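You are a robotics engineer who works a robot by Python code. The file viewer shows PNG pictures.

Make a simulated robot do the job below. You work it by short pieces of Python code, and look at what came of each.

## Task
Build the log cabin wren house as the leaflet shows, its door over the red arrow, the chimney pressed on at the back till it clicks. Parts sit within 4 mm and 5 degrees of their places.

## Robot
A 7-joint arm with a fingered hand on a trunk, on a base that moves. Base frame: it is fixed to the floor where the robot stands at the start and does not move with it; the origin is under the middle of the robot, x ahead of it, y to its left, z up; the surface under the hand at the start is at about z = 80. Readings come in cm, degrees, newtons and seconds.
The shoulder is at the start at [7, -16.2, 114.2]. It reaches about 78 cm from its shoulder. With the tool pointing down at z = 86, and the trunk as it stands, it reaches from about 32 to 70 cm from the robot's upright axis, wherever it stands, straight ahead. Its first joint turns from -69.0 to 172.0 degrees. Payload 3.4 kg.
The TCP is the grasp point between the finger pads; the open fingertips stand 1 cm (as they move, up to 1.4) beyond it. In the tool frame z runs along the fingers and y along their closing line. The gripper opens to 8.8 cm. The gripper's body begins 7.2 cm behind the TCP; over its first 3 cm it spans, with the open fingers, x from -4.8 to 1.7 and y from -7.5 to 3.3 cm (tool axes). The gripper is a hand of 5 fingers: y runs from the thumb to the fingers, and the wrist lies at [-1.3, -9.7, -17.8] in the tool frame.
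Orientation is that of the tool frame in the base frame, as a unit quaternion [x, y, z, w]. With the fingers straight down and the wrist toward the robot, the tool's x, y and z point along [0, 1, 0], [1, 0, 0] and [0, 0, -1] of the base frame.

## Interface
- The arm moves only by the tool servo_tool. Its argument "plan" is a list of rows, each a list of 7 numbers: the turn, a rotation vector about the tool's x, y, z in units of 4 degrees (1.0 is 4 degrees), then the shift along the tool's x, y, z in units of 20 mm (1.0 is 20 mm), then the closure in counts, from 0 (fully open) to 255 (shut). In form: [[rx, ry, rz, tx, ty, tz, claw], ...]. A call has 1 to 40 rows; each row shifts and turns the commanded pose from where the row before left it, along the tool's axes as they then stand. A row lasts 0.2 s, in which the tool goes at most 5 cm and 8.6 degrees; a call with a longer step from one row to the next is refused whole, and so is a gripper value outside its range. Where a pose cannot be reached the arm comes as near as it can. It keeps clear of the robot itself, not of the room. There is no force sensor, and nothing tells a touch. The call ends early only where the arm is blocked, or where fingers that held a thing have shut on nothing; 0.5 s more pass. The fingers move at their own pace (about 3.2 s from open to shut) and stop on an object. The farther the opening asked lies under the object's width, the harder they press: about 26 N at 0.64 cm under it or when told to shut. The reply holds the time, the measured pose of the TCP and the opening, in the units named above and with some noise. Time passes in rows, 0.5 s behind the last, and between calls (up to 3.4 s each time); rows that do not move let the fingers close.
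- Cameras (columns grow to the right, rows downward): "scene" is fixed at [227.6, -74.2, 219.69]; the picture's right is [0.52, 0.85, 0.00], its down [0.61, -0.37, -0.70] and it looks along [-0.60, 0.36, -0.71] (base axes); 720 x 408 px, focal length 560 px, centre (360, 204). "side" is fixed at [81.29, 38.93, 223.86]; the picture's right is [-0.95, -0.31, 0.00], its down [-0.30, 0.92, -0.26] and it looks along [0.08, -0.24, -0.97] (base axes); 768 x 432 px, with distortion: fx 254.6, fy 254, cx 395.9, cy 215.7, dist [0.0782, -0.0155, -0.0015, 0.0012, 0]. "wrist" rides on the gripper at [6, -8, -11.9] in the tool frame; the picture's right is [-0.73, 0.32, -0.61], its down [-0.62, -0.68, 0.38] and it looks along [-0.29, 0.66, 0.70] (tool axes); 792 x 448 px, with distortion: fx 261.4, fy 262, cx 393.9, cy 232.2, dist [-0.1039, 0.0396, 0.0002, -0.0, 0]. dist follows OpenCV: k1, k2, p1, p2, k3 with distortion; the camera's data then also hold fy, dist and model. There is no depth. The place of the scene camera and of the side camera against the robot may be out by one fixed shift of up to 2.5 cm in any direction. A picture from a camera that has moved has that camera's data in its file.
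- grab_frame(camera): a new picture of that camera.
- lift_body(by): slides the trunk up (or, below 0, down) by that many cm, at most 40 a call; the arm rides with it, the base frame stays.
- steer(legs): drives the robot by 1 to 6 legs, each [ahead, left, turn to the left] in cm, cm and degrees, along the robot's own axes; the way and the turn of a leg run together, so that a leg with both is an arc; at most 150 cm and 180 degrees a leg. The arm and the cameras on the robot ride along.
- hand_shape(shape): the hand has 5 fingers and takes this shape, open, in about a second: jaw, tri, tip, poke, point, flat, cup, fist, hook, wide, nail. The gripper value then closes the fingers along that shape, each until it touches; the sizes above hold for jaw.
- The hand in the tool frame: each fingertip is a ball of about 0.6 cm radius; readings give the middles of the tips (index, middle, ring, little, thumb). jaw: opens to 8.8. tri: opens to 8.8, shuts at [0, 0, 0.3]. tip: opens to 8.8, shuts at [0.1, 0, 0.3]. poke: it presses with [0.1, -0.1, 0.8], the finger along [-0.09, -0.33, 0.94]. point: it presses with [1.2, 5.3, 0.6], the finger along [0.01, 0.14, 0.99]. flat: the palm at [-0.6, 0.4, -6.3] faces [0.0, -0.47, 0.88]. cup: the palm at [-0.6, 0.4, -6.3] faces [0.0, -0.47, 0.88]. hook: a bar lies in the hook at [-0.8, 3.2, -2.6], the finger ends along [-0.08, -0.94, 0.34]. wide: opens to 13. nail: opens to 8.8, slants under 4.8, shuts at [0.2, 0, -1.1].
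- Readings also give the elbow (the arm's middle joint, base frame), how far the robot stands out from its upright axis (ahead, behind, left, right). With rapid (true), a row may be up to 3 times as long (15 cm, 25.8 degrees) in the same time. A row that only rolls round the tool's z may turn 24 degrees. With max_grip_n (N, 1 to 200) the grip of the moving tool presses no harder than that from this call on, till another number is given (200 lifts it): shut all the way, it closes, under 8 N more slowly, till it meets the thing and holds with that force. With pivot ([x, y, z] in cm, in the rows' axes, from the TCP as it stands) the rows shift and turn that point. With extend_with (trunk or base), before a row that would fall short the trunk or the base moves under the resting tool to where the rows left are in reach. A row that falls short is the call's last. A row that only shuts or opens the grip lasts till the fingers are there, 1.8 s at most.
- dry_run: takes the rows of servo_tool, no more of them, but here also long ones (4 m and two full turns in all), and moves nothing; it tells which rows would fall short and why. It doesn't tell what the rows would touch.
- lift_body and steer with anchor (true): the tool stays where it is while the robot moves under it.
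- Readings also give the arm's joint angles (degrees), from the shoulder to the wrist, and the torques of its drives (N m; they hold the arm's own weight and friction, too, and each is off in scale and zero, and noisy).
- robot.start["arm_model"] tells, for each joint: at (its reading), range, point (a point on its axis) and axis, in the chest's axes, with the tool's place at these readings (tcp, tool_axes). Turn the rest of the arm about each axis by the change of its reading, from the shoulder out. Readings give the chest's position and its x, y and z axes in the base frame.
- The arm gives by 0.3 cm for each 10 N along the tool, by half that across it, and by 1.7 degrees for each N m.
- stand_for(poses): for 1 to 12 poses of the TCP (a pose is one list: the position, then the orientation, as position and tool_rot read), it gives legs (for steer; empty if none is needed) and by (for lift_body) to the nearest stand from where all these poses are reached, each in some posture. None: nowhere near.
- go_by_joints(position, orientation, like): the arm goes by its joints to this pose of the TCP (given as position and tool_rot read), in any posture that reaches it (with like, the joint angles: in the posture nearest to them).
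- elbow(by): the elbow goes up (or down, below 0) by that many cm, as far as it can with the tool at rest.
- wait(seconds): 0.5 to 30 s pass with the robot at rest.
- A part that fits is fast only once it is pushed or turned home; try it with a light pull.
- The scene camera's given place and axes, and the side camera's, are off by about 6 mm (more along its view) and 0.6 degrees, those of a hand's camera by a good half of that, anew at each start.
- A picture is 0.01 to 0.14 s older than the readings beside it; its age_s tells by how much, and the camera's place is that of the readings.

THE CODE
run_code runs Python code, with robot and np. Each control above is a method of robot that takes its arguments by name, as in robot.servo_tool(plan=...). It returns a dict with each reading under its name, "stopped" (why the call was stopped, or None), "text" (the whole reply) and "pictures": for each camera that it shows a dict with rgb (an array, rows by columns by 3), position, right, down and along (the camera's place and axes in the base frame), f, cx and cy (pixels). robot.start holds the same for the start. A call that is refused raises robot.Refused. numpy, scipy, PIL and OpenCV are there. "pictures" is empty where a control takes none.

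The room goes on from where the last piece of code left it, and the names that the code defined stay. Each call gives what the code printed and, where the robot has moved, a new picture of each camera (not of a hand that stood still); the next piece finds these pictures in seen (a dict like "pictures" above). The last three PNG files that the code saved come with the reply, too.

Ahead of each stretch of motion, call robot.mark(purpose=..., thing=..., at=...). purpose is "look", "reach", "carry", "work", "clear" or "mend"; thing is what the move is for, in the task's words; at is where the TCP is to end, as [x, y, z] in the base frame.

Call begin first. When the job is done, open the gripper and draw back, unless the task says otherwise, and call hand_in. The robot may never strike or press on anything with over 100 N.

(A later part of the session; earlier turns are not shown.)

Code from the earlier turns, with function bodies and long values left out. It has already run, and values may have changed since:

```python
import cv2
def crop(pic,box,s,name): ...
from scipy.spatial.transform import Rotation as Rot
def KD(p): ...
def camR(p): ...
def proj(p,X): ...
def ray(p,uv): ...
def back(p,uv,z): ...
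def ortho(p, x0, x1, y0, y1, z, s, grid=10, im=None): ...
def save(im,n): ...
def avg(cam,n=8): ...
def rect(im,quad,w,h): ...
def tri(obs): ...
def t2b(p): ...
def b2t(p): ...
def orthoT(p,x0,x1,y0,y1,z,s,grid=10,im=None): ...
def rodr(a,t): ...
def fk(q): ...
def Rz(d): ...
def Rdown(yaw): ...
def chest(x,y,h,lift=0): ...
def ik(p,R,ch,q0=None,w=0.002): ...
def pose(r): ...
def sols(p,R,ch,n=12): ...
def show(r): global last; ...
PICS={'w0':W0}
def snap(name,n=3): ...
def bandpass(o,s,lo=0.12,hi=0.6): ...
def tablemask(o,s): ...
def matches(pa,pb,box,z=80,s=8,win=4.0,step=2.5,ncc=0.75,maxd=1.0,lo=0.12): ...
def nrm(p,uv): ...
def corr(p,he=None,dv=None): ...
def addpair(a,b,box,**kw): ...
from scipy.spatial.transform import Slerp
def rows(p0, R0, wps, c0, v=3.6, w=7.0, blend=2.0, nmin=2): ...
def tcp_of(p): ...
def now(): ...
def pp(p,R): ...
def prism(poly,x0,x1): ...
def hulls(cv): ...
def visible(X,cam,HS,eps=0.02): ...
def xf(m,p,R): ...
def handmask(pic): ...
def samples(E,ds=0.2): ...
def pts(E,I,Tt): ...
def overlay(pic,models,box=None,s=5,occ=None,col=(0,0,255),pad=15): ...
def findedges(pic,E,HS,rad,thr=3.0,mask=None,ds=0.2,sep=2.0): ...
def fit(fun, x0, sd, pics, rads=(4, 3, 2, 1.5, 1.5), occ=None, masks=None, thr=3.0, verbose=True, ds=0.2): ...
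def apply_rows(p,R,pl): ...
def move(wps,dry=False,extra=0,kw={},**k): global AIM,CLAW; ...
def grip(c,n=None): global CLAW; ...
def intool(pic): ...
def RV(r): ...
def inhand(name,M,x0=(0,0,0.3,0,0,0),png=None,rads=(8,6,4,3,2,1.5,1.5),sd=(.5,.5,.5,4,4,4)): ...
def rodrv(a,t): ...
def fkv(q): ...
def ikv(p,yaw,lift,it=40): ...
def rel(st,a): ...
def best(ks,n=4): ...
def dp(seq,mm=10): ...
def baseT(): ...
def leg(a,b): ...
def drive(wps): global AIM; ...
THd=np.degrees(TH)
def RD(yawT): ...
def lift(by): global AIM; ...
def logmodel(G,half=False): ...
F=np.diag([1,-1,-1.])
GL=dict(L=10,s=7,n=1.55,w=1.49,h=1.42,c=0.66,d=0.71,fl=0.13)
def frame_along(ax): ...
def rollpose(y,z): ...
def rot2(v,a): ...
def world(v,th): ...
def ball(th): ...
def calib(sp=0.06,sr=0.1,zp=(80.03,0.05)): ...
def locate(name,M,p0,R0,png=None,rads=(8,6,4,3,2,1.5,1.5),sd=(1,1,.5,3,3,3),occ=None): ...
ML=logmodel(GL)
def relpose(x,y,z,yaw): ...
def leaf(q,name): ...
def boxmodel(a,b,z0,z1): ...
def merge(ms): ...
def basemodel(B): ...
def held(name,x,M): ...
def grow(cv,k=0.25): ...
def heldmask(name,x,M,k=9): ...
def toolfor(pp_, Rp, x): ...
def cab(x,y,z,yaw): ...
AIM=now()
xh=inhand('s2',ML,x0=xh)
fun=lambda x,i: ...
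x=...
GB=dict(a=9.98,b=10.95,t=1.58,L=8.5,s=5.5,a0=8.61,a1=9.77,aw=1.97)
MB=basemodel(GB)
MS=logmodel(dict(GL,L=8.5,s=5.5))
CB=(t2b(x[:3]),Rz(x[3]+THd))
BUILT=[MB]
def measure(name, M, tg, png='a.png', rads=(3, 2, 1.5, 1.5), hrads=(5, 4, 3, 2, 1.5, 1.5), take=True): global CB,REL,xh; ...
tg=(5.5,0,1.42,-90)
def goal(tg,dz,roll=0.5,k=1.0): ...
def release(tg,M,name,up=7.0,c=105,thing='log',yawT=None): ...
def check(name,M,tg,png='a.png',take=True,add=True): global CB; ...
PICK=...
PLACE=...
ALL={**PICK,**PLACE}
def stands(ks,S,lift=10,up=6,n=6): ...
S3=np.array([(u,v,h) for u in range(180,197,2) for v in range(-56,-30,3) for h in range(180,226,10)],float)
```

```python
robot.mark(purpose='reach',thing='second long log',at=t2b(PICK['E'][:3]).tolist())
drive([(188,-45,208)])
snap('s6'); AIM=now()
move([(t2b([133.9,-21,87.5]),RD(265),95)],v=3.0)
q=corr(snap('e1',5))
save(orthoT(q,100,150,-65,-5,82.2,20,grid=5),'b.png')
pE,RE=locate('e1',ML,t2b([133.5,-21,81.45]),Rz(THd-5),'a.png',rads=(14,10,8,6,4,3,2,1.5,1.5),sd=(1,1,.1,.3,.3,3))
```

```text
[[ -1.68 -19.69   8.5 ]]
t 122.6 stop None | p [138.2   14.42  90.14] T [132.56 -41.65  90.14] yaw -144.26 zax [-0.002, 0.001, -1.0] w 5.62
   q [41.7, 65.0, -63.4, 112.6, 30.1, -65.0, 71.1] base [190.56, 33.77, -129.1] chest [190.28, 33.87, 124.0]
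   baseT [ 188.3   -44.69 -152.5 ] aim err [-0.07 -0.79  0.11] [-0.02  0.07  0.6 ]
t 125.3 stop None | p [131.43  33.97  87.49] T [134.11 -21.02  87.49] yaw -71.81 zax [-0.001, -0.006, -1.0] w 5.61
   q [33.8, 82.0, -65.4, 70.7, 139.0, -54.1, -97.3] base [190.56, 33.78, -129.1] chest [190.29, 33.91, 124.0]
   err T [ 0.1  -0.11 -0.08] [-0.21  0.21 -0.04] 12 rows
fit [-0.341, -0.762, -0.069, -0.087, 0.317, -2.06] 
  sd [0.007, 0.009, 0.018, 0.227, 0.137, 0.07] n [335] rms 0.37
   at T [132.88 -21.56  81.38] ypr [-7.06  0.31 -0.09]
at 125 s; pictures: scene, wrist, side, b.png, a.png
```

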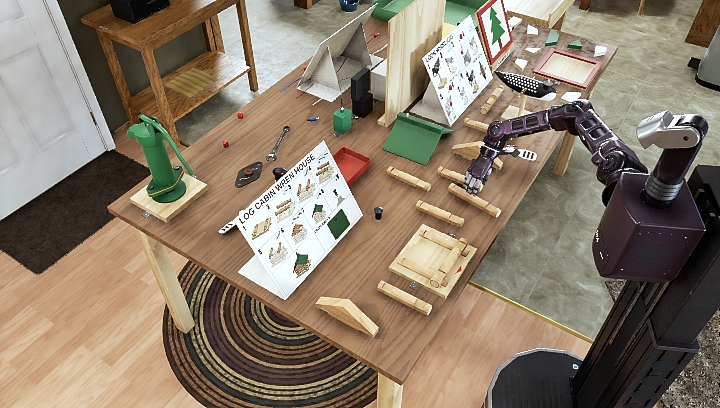

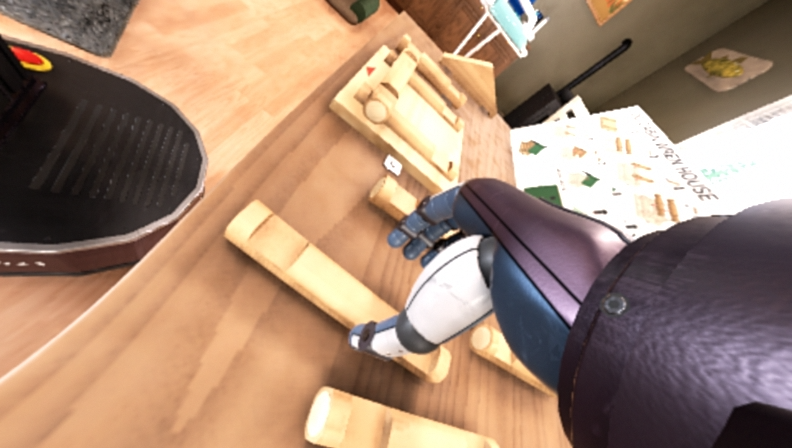

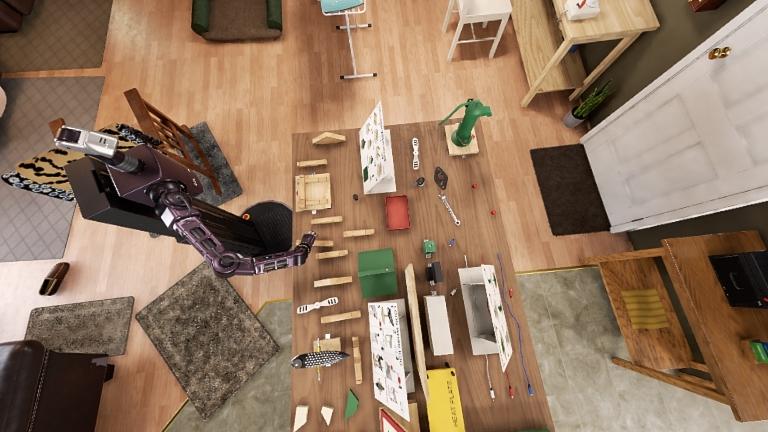

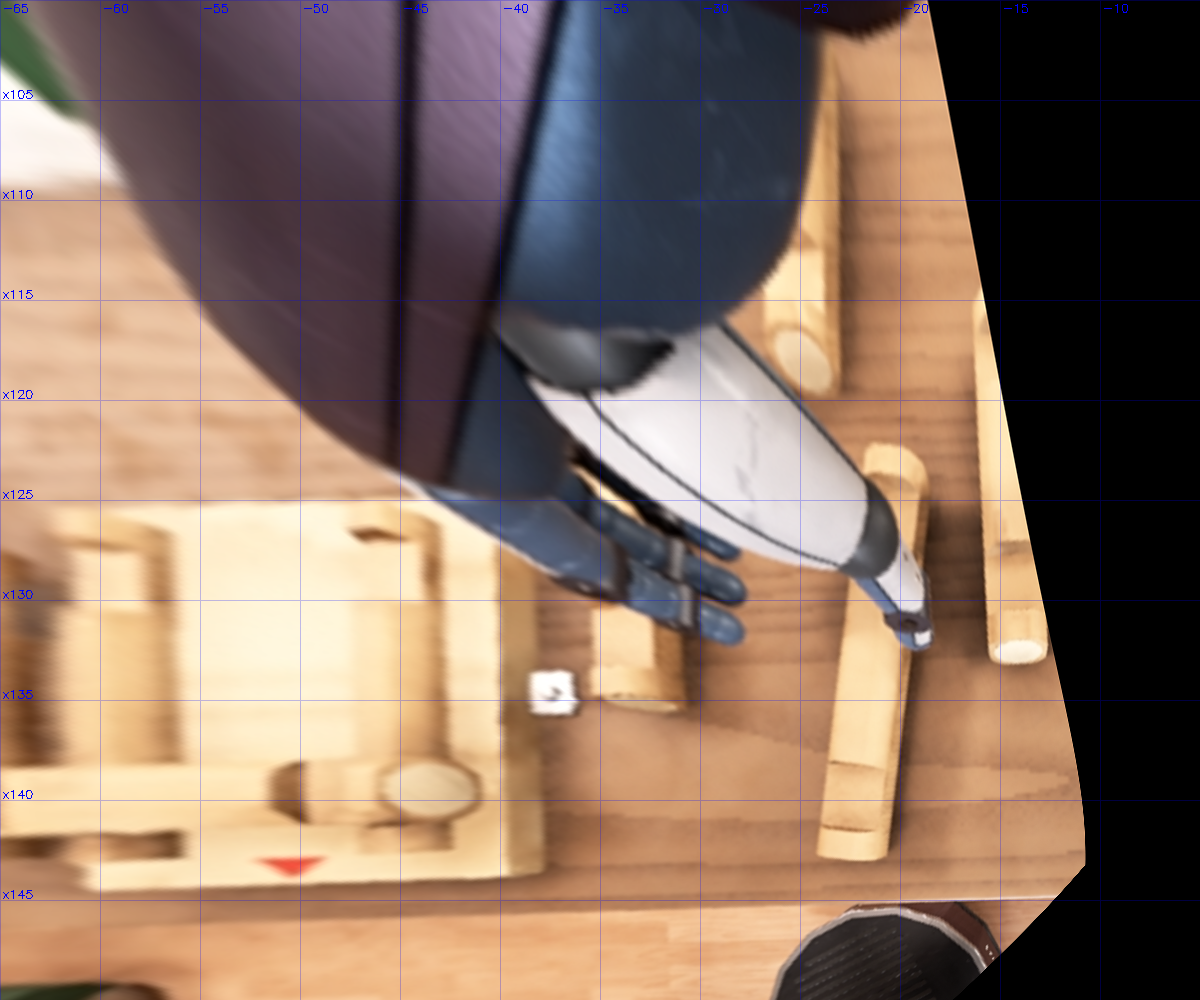

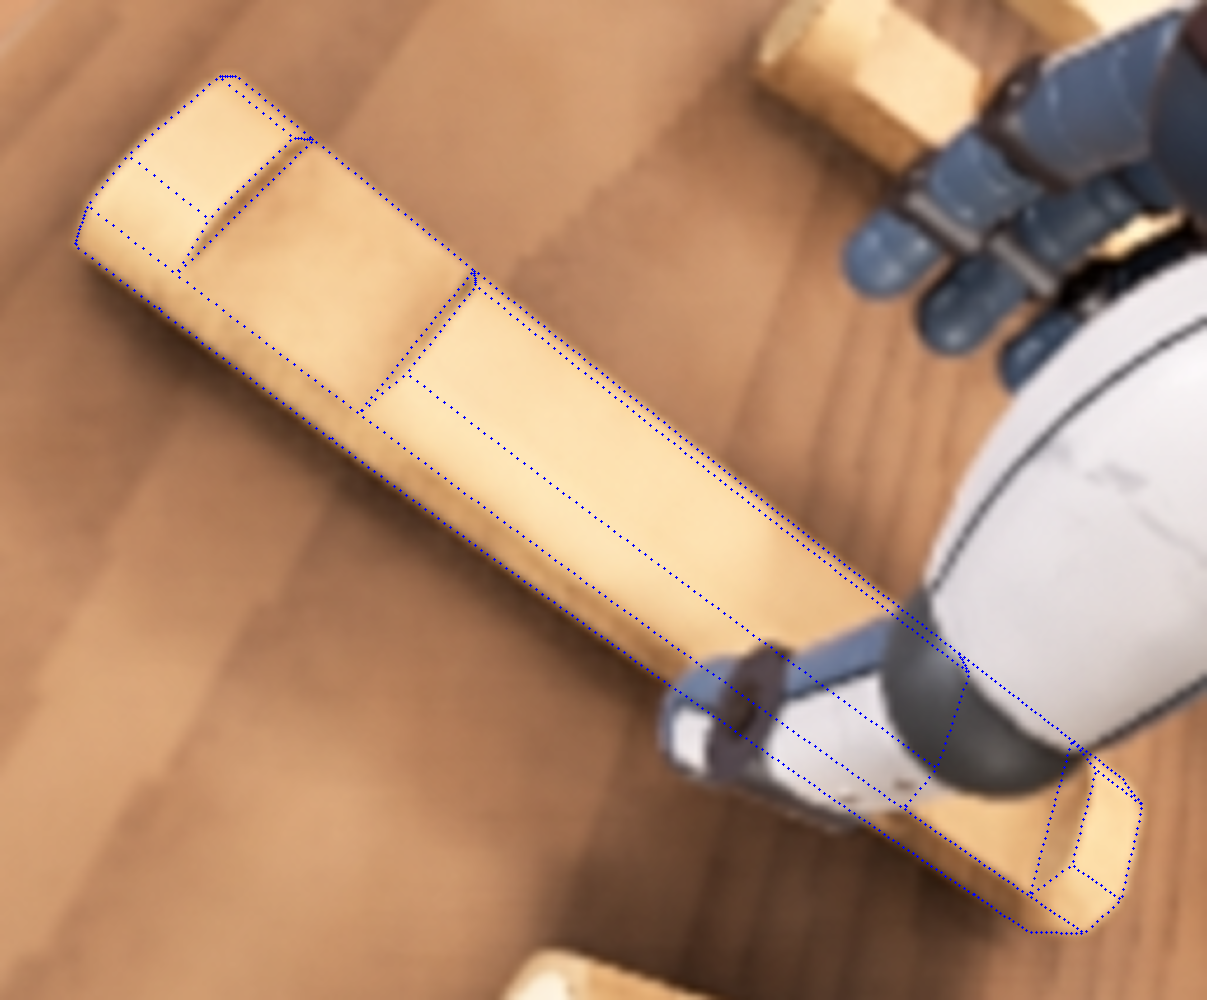

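```python
def pick(pP,RP,M,name,off=(-0.4,0,0.2),c=100,n=9):
    global AIM,xh
    p,R=now(); e=p-AIM[0]
    Rg=frame_along(np.r_[RP[:2,0],0]); g=pP-Rg@np.array(off)-0.5*e
    move([(g+[0,0,3.2],Rg,c-5),(g,Rg,c,1.5)],v=2.0,blend=1)
    snap(name,2); xh=inhand(name,M,x0=(*off,0,0,0),rads=(6,4,3,2,1.5))
    assert np.abs(xh[:3]-off).max()<0.55
    grip(255,n)
    assert last['gripper_width']>1.5
def carry(tg,thing,hover=3.0,zc=89.0,v=2.8):
    pt,Rt=toolfor(*cab(tg[0],tg[1],tg[2]+hover,tg[3]),np.r_[xh[:3],0,1.0,2.0])
    robot.mark(purpose='carry',thing=thing,at=(pt-[0,0,hover]).tolist())
    p,R=AIM; zc=max(zc,pt[2]+1.5)
    move([(np.r_[p[:2],zc-1.5],R,255,2.0),(np.r_[p[:2]*.85+pt[:2]*.15,zc],Slerp([0,1],Rot.from_matrix([R,Rt]))(0.12).as_matrix(),255),(np.r_[p[:2]*.04+pt[:2]*.96,zc],Rt,255),(pt,Rt,255,1.5)],v=v,w=6.5)
pE[2]=81.42
pick(pE,RE,ML,'e2')
tg=(-5.5,0,1.42,-90)
carry(tg,'second long log',hover=2.5)
measure('e3',ML,tg,rads=(6,4,3,2,1.5,1.5),hrads=(9,6,4,3,2,1.5,1.5))
```

```text
t 126.7 stop None | p [131.16  33.16  81.56] T [133.54 -21.66  81.56] yaw -73.56 zax [0.001, 0.004, -1.0] w 5.45
   q [30.7, 72.9, -64.8, 60.0, 139.1, -52.4, -101.5] base [190.56, 33.78, -129.1] chest [190.29, 33.89, 124.0]
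   err T [ 0.13 -0.15  0.  ] [0.15 0.   0.06] 5 rows
fit [-0.584, -0.081, 0.14, -0.224, -0.239, 0.085] 
  sd [0.006, 0.007, 0.01, 0.258, 0.09, 0.057] n [324] rms 0.41
t 128.6 stop None | p [131.16  33.19  81.58] T [133.55 -21.63  81.58] yaw -73.56 zax [-0.003, 0.006, -1.0] w 2.57
   q [30.6, 73.0, -64.9, 60.1, 139.1, -52.3, -101.4] base [190.56, 33.78, -129.1] chest [190.29, 33.9, 124.0]
   tips [[0.45, 1.68, 0.38], [-0.88, 1.66, 0.3]] [0.1, -2.09, 0.23]
t 132.9 stop None | p [139.32   2.91  85.64] T [129.02 -52.66  85.64] yaw -152.93 zax [-0.005, 0.019, -1.0] w 2.46
   q [49.4, 39.4, -68.5, 88.9, 23.5, -73.3, 76.6] base [190.56, 33.78, -129.1] chest [190.26, 33.88, 123.8]
   err T [ 0.05 -0.15  0.07] [ 0.14 -0.16  0.  ] 19 rows
fit [-0.55, -0.078, 0.153, -0.065, -0.308, 2.34] 
  sd [0.005, 0.007, 0.01, 0.294, 0.084, 0.059] n [339] rms 0.41
fit [-0.041, 0.018, -0.042, -0.021, 0.498, 0.069] 
  sd [0.006, 0.005, 0.011, 0.069, 0.153, 0.052] n [297] rms 0.45
CABIN [134.33 -51.73  81.61] yaw 1.73 | part off [ 0.03 -0.21  2.55] ang [ 1.46 -0.57 -0.4 ]
at 133 s; pictures: scene, wrist, side, a.png
```

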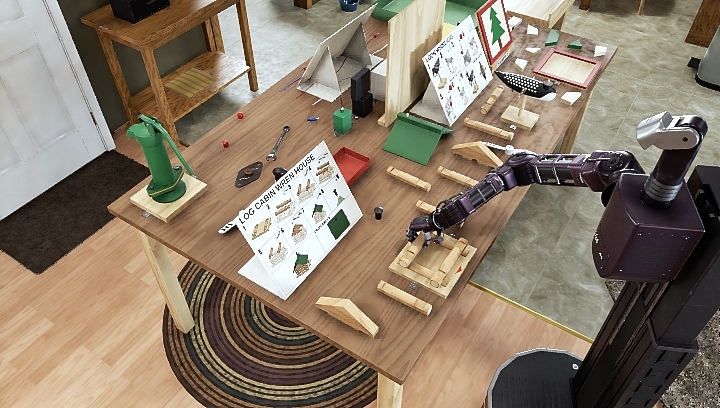

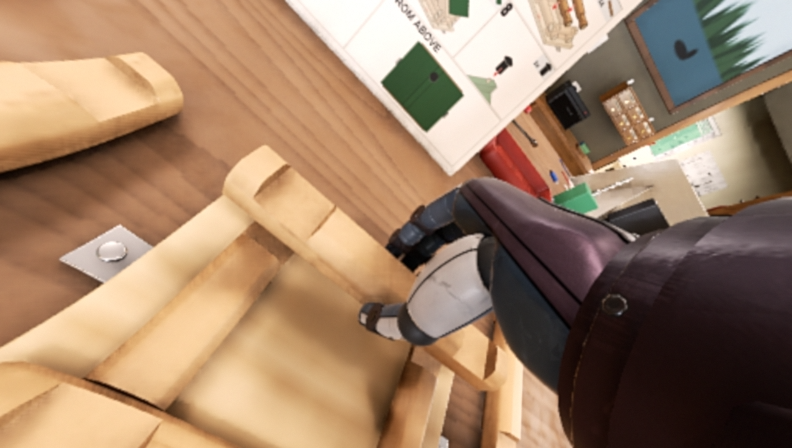

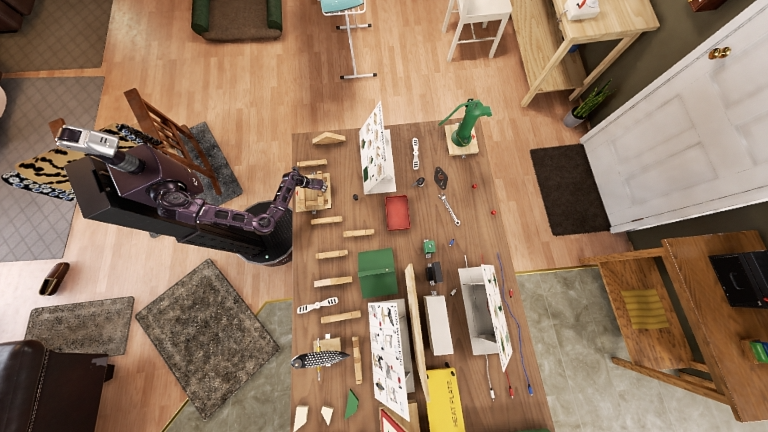

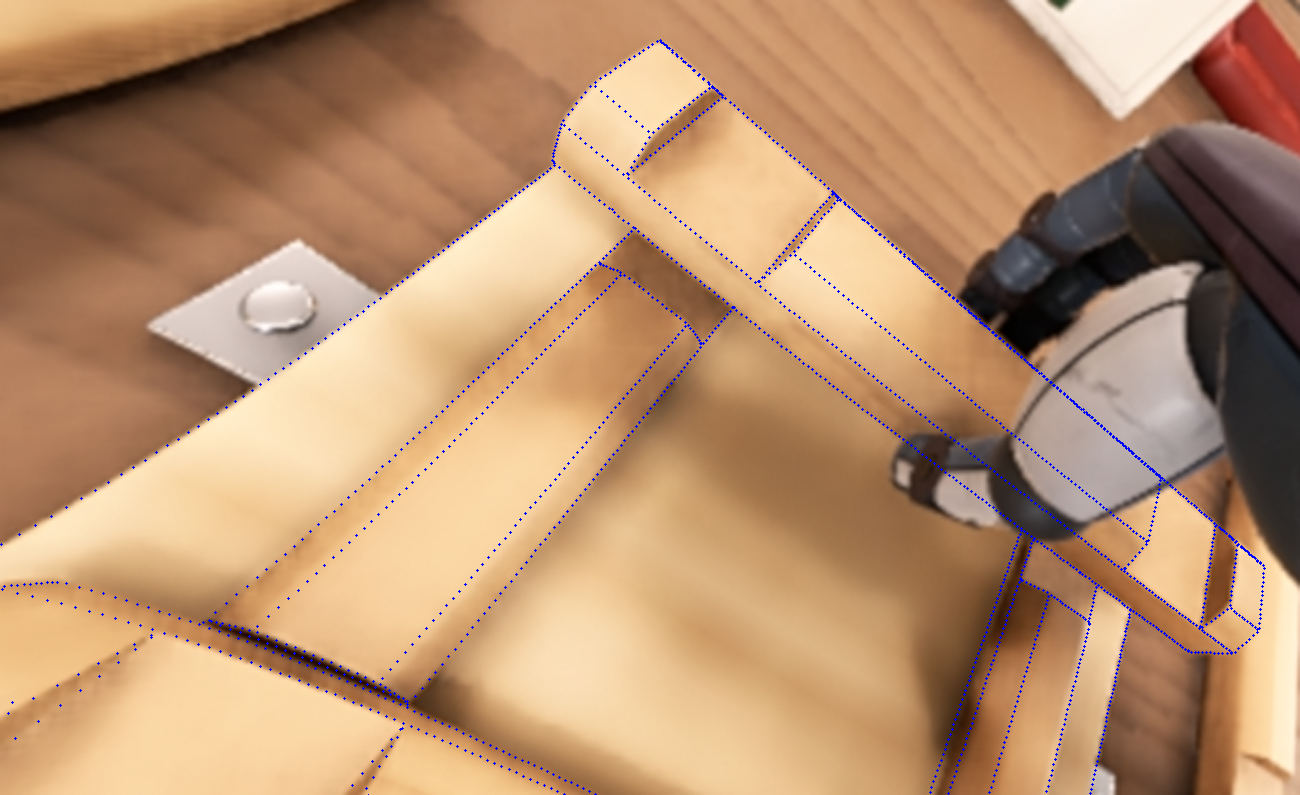

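```python
def seat(name,M,tg,s=7):
    move([(*goal(tg,1.1,k=.8),255,1.0),(*goal(tg,0.55,k=.8),255,0.5)],v=1.0,blend=0)
    off,ang=measure(name+'a',M,tg)
    lat=0 if tg[3] else 1
    worst=max(abs(off[lat])+abs(np.radians(ang[2]))*s,abs(off[1-lat]))
    print('worst',round(worst,2))
    if worst>0.19: return False
    move([(*goal(tg,0.0,k=.6),255)],v=0.4)
    off,ang=measure(name+'b',M,tg)
    return off[2]<0.3 and abs(np.radians(ang[lat]))*s<0.3
ok=seat('e4',ML,tg)
if ok: release(tg,ML,'e5',thing='second long log')
```

```text
t 134.1 stop None | p [139.15   3.02  83.56] T [128.9  -52.49  83.56] yaw -152.52 zax [-0.003, 0.002, -1.0] w 2.46
   q [48.1, 39.3, -70.2, 86.4, 22.0, -68.7, 78.2] base [190.56, 33.78, -129.1] chest [190.21, 33.77, 123.97]
   err T [ 0.08 -0.03 -0.11] [ 0.39 -0.08  0.13] 4 rows
fit [-0.541, -0.068, 0.171, -0.019, -0.354, 2.459] 
  sd [0.005, 0.008, 0.011, 0.272, 0.089, 0.059] n [339] rms 0.43
fit [-0.021, 0.01, -0.075, 0.119, -0.007, 0.065] 
  sd [0.007, 0.005, 0.011, 0.055, 0.085, 0.057] n [255] rms 0.46
CABIN [134.32 -51.71  81.54] yaw 1.79 | part off [0.06 0.1  0.48] ang [ 0.45  0.19 -0.15]
worst 0.1
t 135.0 stop None | p [139.25   2.98  83.18] T [128.98 -52.57  83.18] yaw -152.67 zax [-0.008, -0.005, -1.0] w 2.45
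   q [47.6, 39.1, -70.2, 85.8, 21.2, -67.8, 78.7] base [190.55, 33.78, -129.1] chest [190.21, 33.78, 123.98]
   err T [ 0.02  0.08 -0.02] [0.22 0.35 0.04] 3 rows
fit [-0.538, -0.067, 0.157, 0.6, -0.542, 2.304] 
  sd [0.005, 0.008, 0.011, 0.263, 0.088, 0.06] n [331] rms 0.43
fit [-0.074, 0.046, -0.054, 0.084, 0.083, 0.046] 
  sd [0.007, 0.005, 0.012, 0.057, 0.09, 0.059] n [240] rms 0.48
CABIN [134.27 -51.64  81.48] yaw 1.84 | part off [-0.01  0.04  0.15] ang [ 0.26 -0.14 -0.04]
t 136.2 stop None | p [139.18   3.02  83.2 ] T [128.93 -52.5   83.2 ] yaw -152.52 zax [-0.008, -0.005, -1.0] w 5.14
   q [47.5, 39.1, -70.2, 85.8, 21.1, -67.8, 78.7] base [190.56, 33.78, -129.1] chest [190.21, 33.78, 123.98]
   tips [[0.54, 3.21, 0.23], [-0.93, 3.07, 0.32]] [0.02, -3.27, 0.16]
t 137.6 stop None | p [139.23   2.96  90.16] T [128.95 -52.58  90.16] yaw -152.52 zax [-0.003, -0.001, -1.0] w 5.42
   q [54.4, 43.1, -69.8, 95.4, 28.2, -76.9, 77.2] base [190.56, 33.78, -129.1] chest [190.25, 33.8, 124.06]
   err T [ 0.1   0.06 -0.03] [0.16 0.15 0.01] 5 rows
CABIN [134.23 -51.65  81.61] yaw 1.92 SEAT off [0.02 0.05 0.04] ang [ 0.71 -0.33 -0.48]
at 138 s; pictures: scene, wrist, side, a.png
```

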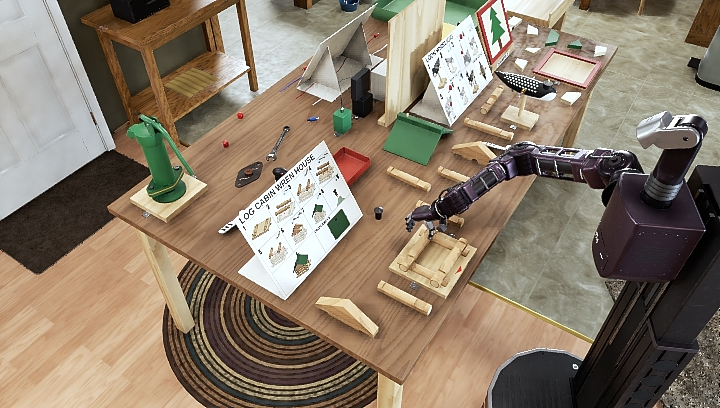

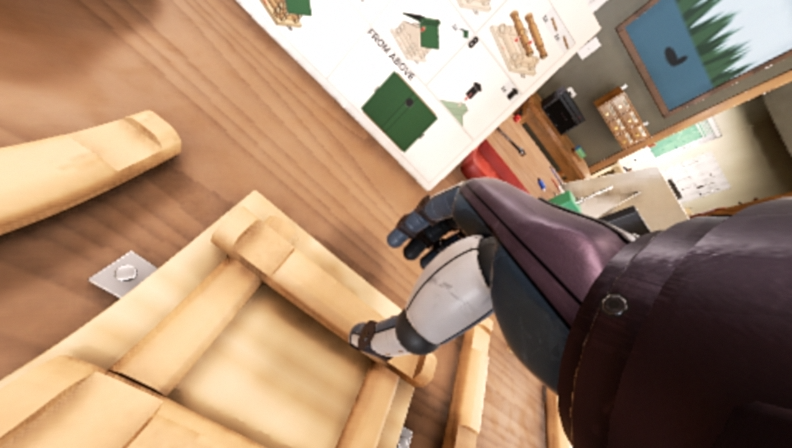

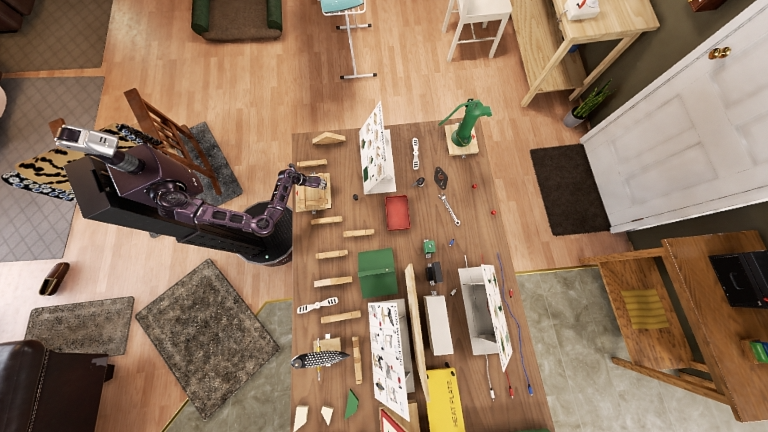

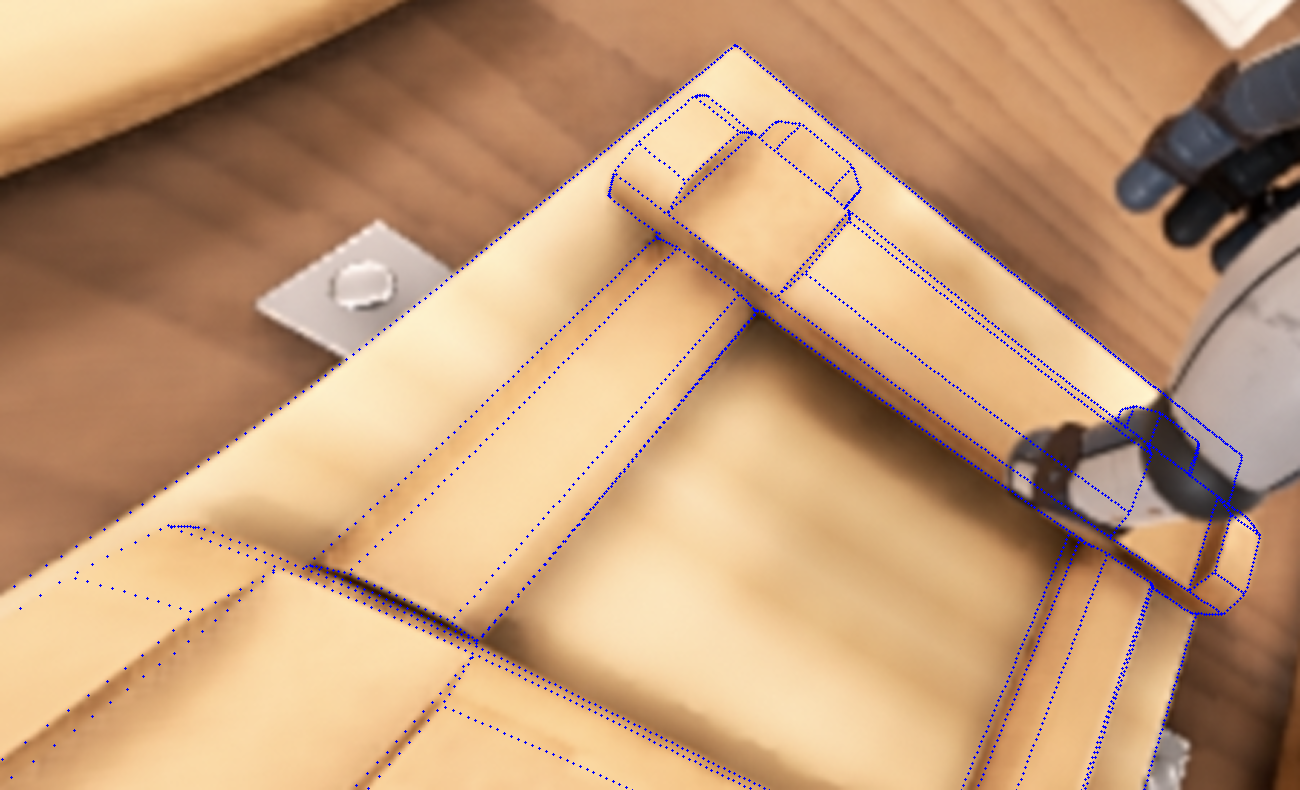

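```python
robot.mark(purpose='reach',thing='short log',at=t2b(PICK['A'][:3]).tolist())
move([(t2b([135,-68,89]),RD(265),95),(t2b([135.3,-70,86.5]),RD(272.7),95)],v=3.0)
snap('a1',5)
pA,RA=locate('a1',MS,t2b([134.7,-70,81.42]),Rz(THd+2.7),'b.png',rads=(8,6,4,3,2,1.5,1.5),sd=(1,1,.1,.3,.3,3))
assert np.linalg.norm(pA-t2b([134.7,-70,81.42]))<0.6
pick(pA,RA,MS,'a2',off=(-0.7,0,0.2))
tg=(0,-7,2.83,0)
carry(tg,'short log',hover=2.5,zc=88.5)
measure('a3',MS,tg,rads=(6,4,3,2,1.5,1.5),hrads=(9,6,4,3,2,1.5,1.5))
```

```text
t 140.9 stop None | p [152.33 -10.43  86.61] T [135.66 -70.07  86.61] yaw -63.65 zax [0.004, -0.001, -1.0] w 5.42
   q [62.1, 21.0, -77.4, 59.2, 89.1, -47.0, -38.4] base [190.55, 33.78, -129.1] chest [190.37, 33.72, 123.94]
   err T [ 0.13 -0.07  0.07] [-0.25 -0.06  0.36] 14 rows
fit [-0.226, -0.191, 0.127, -0.031, 0.237, -0.019] 
  sd [0.01, 0.018, 0.039, 0.292, 0.247, 0.125] n [165] rms 0.41
   at T [134.42 -70.09  81.55] ypr [ 2.68  0.24 -0.03]
t 142.0 stop None | p [151.82 -10.63  81.68] T [135.11 -70.05  81.68] yaw -63.65 zax [-0.003, 0.003, -1.0] w 5.42
   q [57.9, 15.3, -74.7, 46.1, 91.8, -45.2, -49.9] base [190.56, 33.78, -129.1] chest [190.39, 33.68, 123.94]
   err T [ 0.05  0.04 -0.01] [ 0.24 -0.04  0.16] 4 rows
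fit [-0.601, 0.18, -0.042, -27.74, 2.11, -0.274] 
  sd [0.006, 0.011, 0.019, 0.235, 0.175, 0.069] n [246] rms 0.50
t 144.1 stop None | p [151.77 -10.6   81.7 ] T [135.08 -70.    81.7 ] yaw -63.76 zax [-0.003, 0.003, -1.0] w 2.22
   q [58.0, 15.4, -74.7, 46.3, 91.7, -45.1, -49.7] base [190.56, 33.78, -129.1] chest [190.38, 33.7, 123.94]
   tips [[0.45, 1.61, 0.45], [-0.91, 1.6, 0.35]] [0.13, -2.25, 0.35]
t 146.4 stop None | p [147.11   0.06  86.86] T [135.03 -58.37  86.86] yaw -62.71 zax [-0.016, -0.002, -1.0] w 2.21
   q [59.1, 41.9, -78.0, 79.2, 91.9, -45.8, -40.6] base [190.56, 33.78, -129.1] chest [190.34, 33.76, 123.92]
   err T [-0.04  0.12  0.1 ] [0.13 0.03 0.05] 9 rows
fit [-0.55, -0.407, -0.072, -24.558, 2.405, 1.275] 
  sd [0.007, 0.014, 0.02, 0.472, 0.186, 0.1] n [172] rms 0.60
fit [-0.044, -0.021, -0.005, -0.081, -0.028, 0.007] 
  sd [0.007, 0.014, 0.012, 0.185, 0.074, 0.065] n [298] rms 0.46
CABIN [134.18 -51.65  81.6 ] yaw 1.92 | part off [0.05 0.7  2.63] ang [-24.3   -1.81   0.96]
at 146 s; pictures: scene, wrist, side, b.png, a.png
```

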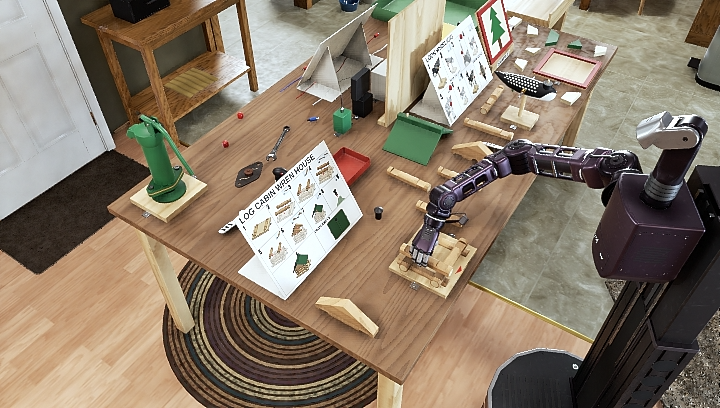

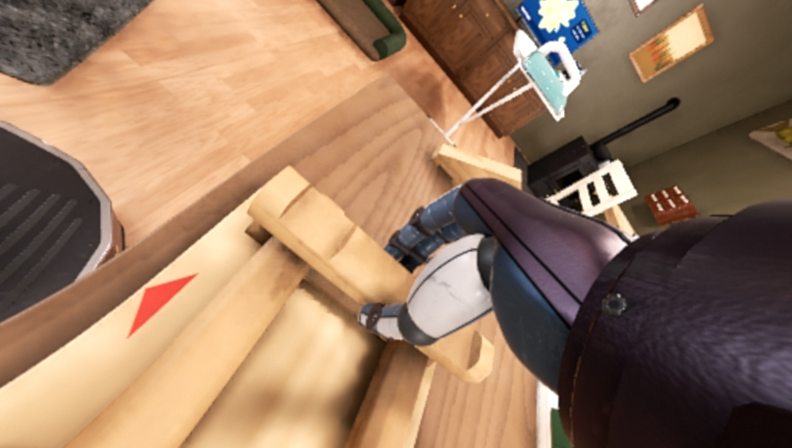

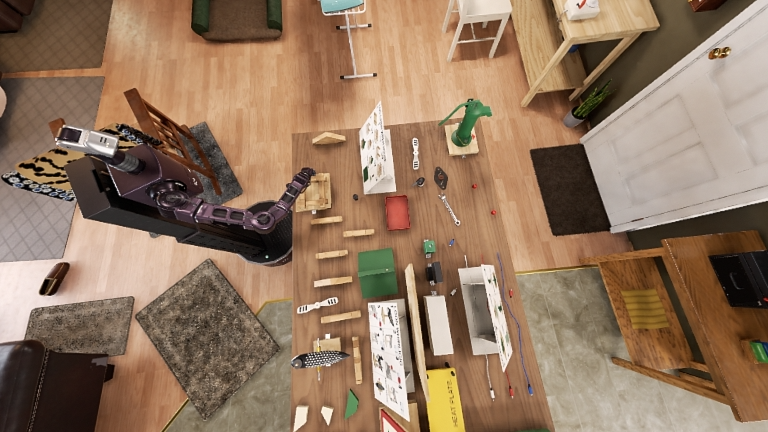

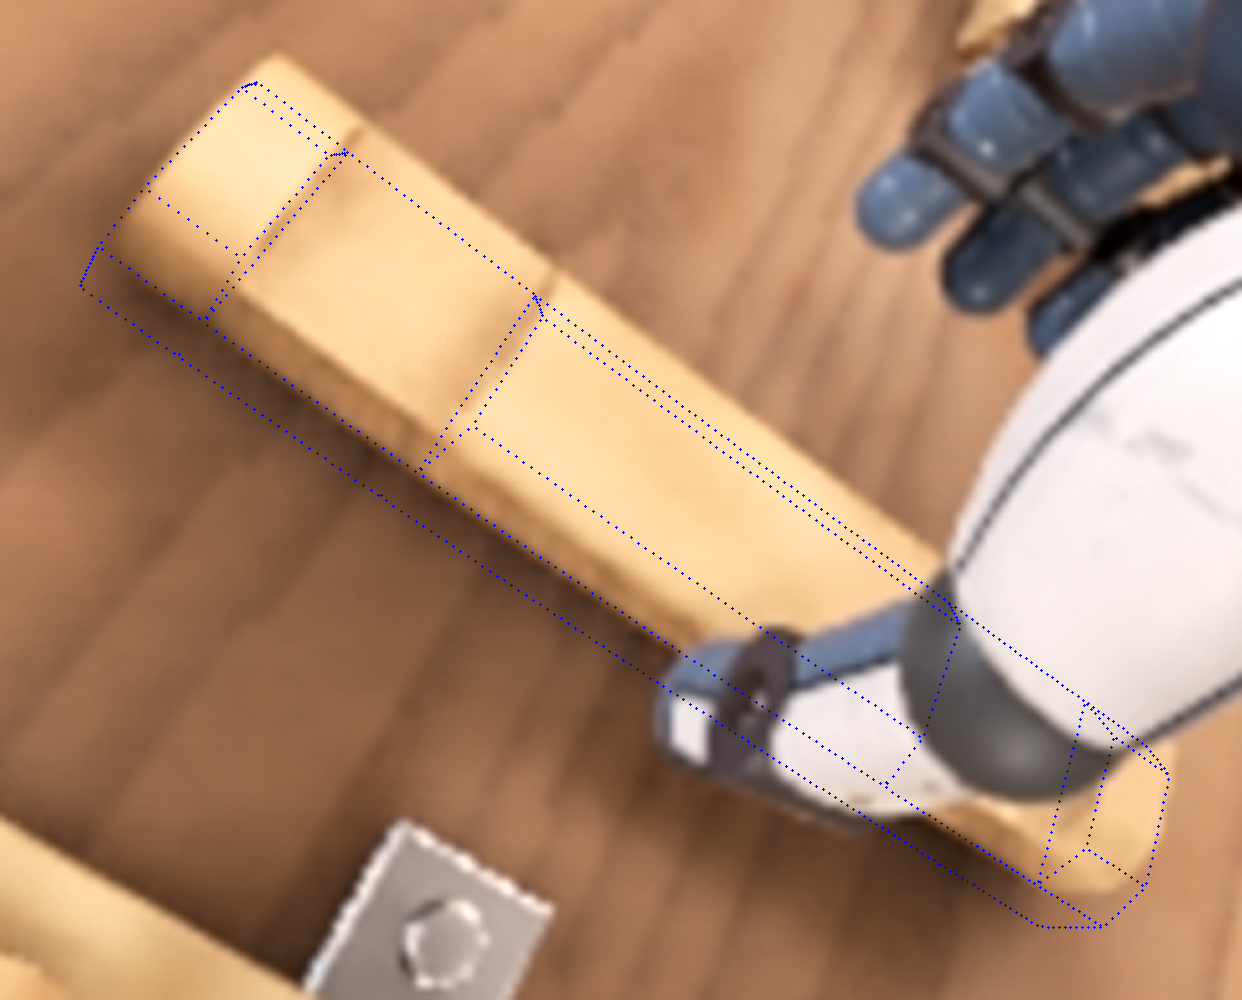

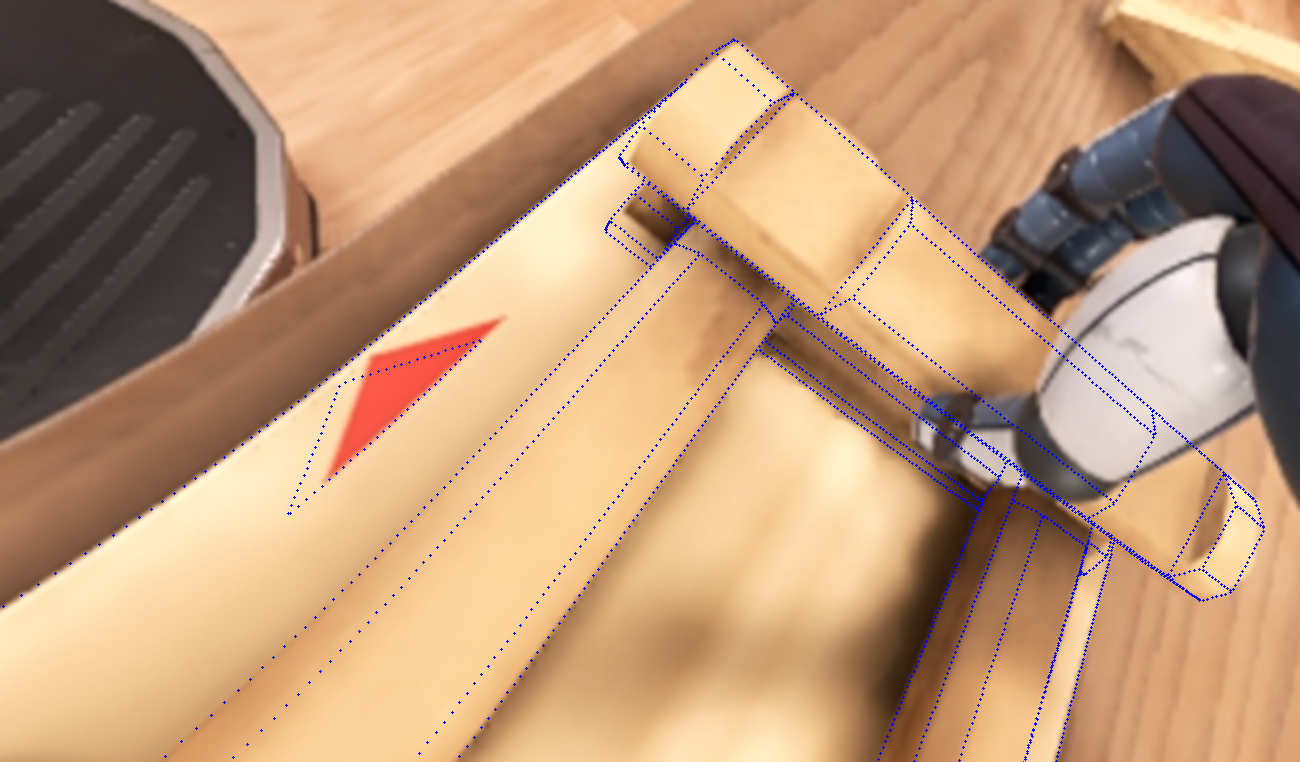

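```python
def grads(pic,sg):
    f=cv2.GaussianBlur(pic['rgb'].astype(np.float32),(0,0),sg)
    return np.gradient(f,axis=1)*sg*2.5,np.gradient(f,axis=0)*sg*2.5
def coarse(pic,fun,x0,grid,mask=None,sg=1.2,ds=0.3,top=1,occ=None):
    # grid: list of parameter offsets; returns the best starts by edge score
    E,cv=fun(x0,0); I,Tt=samples(E,ds); X=pts(E,I,Tt); ok=visible(X,pic['position'],hulls(cv+(occ or [])))
    cc=(X-pic['position'])@camR(pic).T; ok&=(cc[:,2]>0)&(np.hypot(cc[:,0],cc[:,1])<2*cc[:,2]); I,Tt=I[ok],Tt[ok]
    gx,gy=grads(pic,sg); Hh,Ww=gx.shape[:2]; sc=[]
    for d in grid:
        E=fun(x0+d,0)[0]; uv=proj(pic,pts(E,I,Tt)); t=proj(pic,pts(E,I,Tt+1e-3))-uv; t/=np.linalg.norm(t,axis=1,keepdims=True)
        u,v=uv.round().astype(int).T; k=(u>=0)&(u<Ww)&(v>=0)&(v<Hh); u,v,t=u[k],v[k],t[k]
        gn=np.linalg.norm(-gx[v,u]*t[:,1:]+gy[v,u]*t[:,:1],axis=1); gt=np.linalg.norm(gx[v,u]*t[:,:1]+gy[v,u]*t[:,1:],axis=1)
        s=np.sqrt(np.clip(gn-2*gt,0,80))
        if mask is not None: s=s*~mask[v,u]
        sc.append(s.sum())
    return [x0+grid[j] for j in np.argsort(sc)[::-1][:top]],max(sc)
import itertools
def mkgrid(n,spec):
    out=[]
    for c in itertools.product(*spec.values()):
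        d=np.zeros(n); d[list(spec)]=c; out.append(d)
    return out
def ar(r,s): return np.arange(-r,r+1e-6,s)
def inhand(name,M,x0=(0,0,0.3,0,0,0),png=None,rads=(3,2,1.5,1.5),sd=(.5,.5,.5,2,4,4),search=True):
    q=intool(PICS[name]); x0=np.array(x0,float)
    fun=lambda x,i: xf(M,x[:3],RV(x[3:6])@F)
    if search:
        m=handmask(q)
        x0=coarse(q,fun,x0,mkgrid(6,{0:ar(.6,.15),1:ar(.6,.15),5:ar(3,1)}),m)[0][0]
        x0=coarse(q,fun,x0,mkgrid(6,{0:ar(.1,.1),1:ar(.1,.1),2:ar(.2,.2),4:ar(3,1.5),5:ar(2,1)}),m)[0][0]
    x=fit(fun,x0,sd,[q],rads=(3,2,1.5,1.5))
    if png: save(overlay(q,[fun(x,0)]),png)
    return x
def fitcab(name,MC,mask,sd=(.5,.5,.3,.25,.25,1),r=0.8):
    q=corr(PICS[name]); fun=lambda x,i: xf(MC,CB[0]+x[:3],CB[1]@RV(x[3:]))
    x0=coarse(q,fun,np.zeros(6),mkgrid(6,{0:ar(r,r/6),1:ar(r,r/6)}),mask)[0][0]
    x=fit(fun,x0,sd,[q],masks=[mask],rads=(3,2,1.5,1.5),ds=0.25); return x,q,fun
xa2=inhand('a2',MS,x0=(-.7,0,.2,0,0,0))
xh=inhand('a3',MS,x0=(-.7,0,.2,0,0,1),png='a.png')
x,q,fun=fitcab('a3',merge(BUILT),heldmask('a3',xh,MS)); print(b2t(CB[0]+x[:3])); save(overlay(q,[fun(x,0)],occ=held('a3',xh,MS)[1]),'b.png')
x,q,fun=fitcab('e1',merge(BUILT[:2]),handmask(PICS['e1'])); print(b2t(CB[0]+x[:3])); save(overlay(q,[fun(x,0)]),'c.png')
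```

```text
fit [-0.577, 0.492, 0.209, 0.326, -0.107, 0.32] 
  sd [0.005, 0.011, 0.015, 0.285, 0.132, 0.092] n [283] rms 0.43
fit [-0.532, -0.13, 0.256, -0.736, -0.062, 2.888] 
  sd [0.005, 0.009, 0.013, 0.426, 0.119, 0.084] n [282] rms 0.44
fit [-0.122, 0.258, -0.001, -0.143, -0.03, -0.008] 
  sd [0.006, 0.012, 0.013, 0.187, 0.073, 0.061] n [308] rms 0.46
[134.17 -51.36  81.6 ]
fit [0.42, -0.503, -0.146, -0.16, -0.193, -0.001] 
  sd [0.018, 0.04, 0.02, 0.061, 0.072, 0.065] n [1074] rms 0.48
[134.36 -52.28  81.46]
at 146 s; pictures: a.png, b.png, c.png
```

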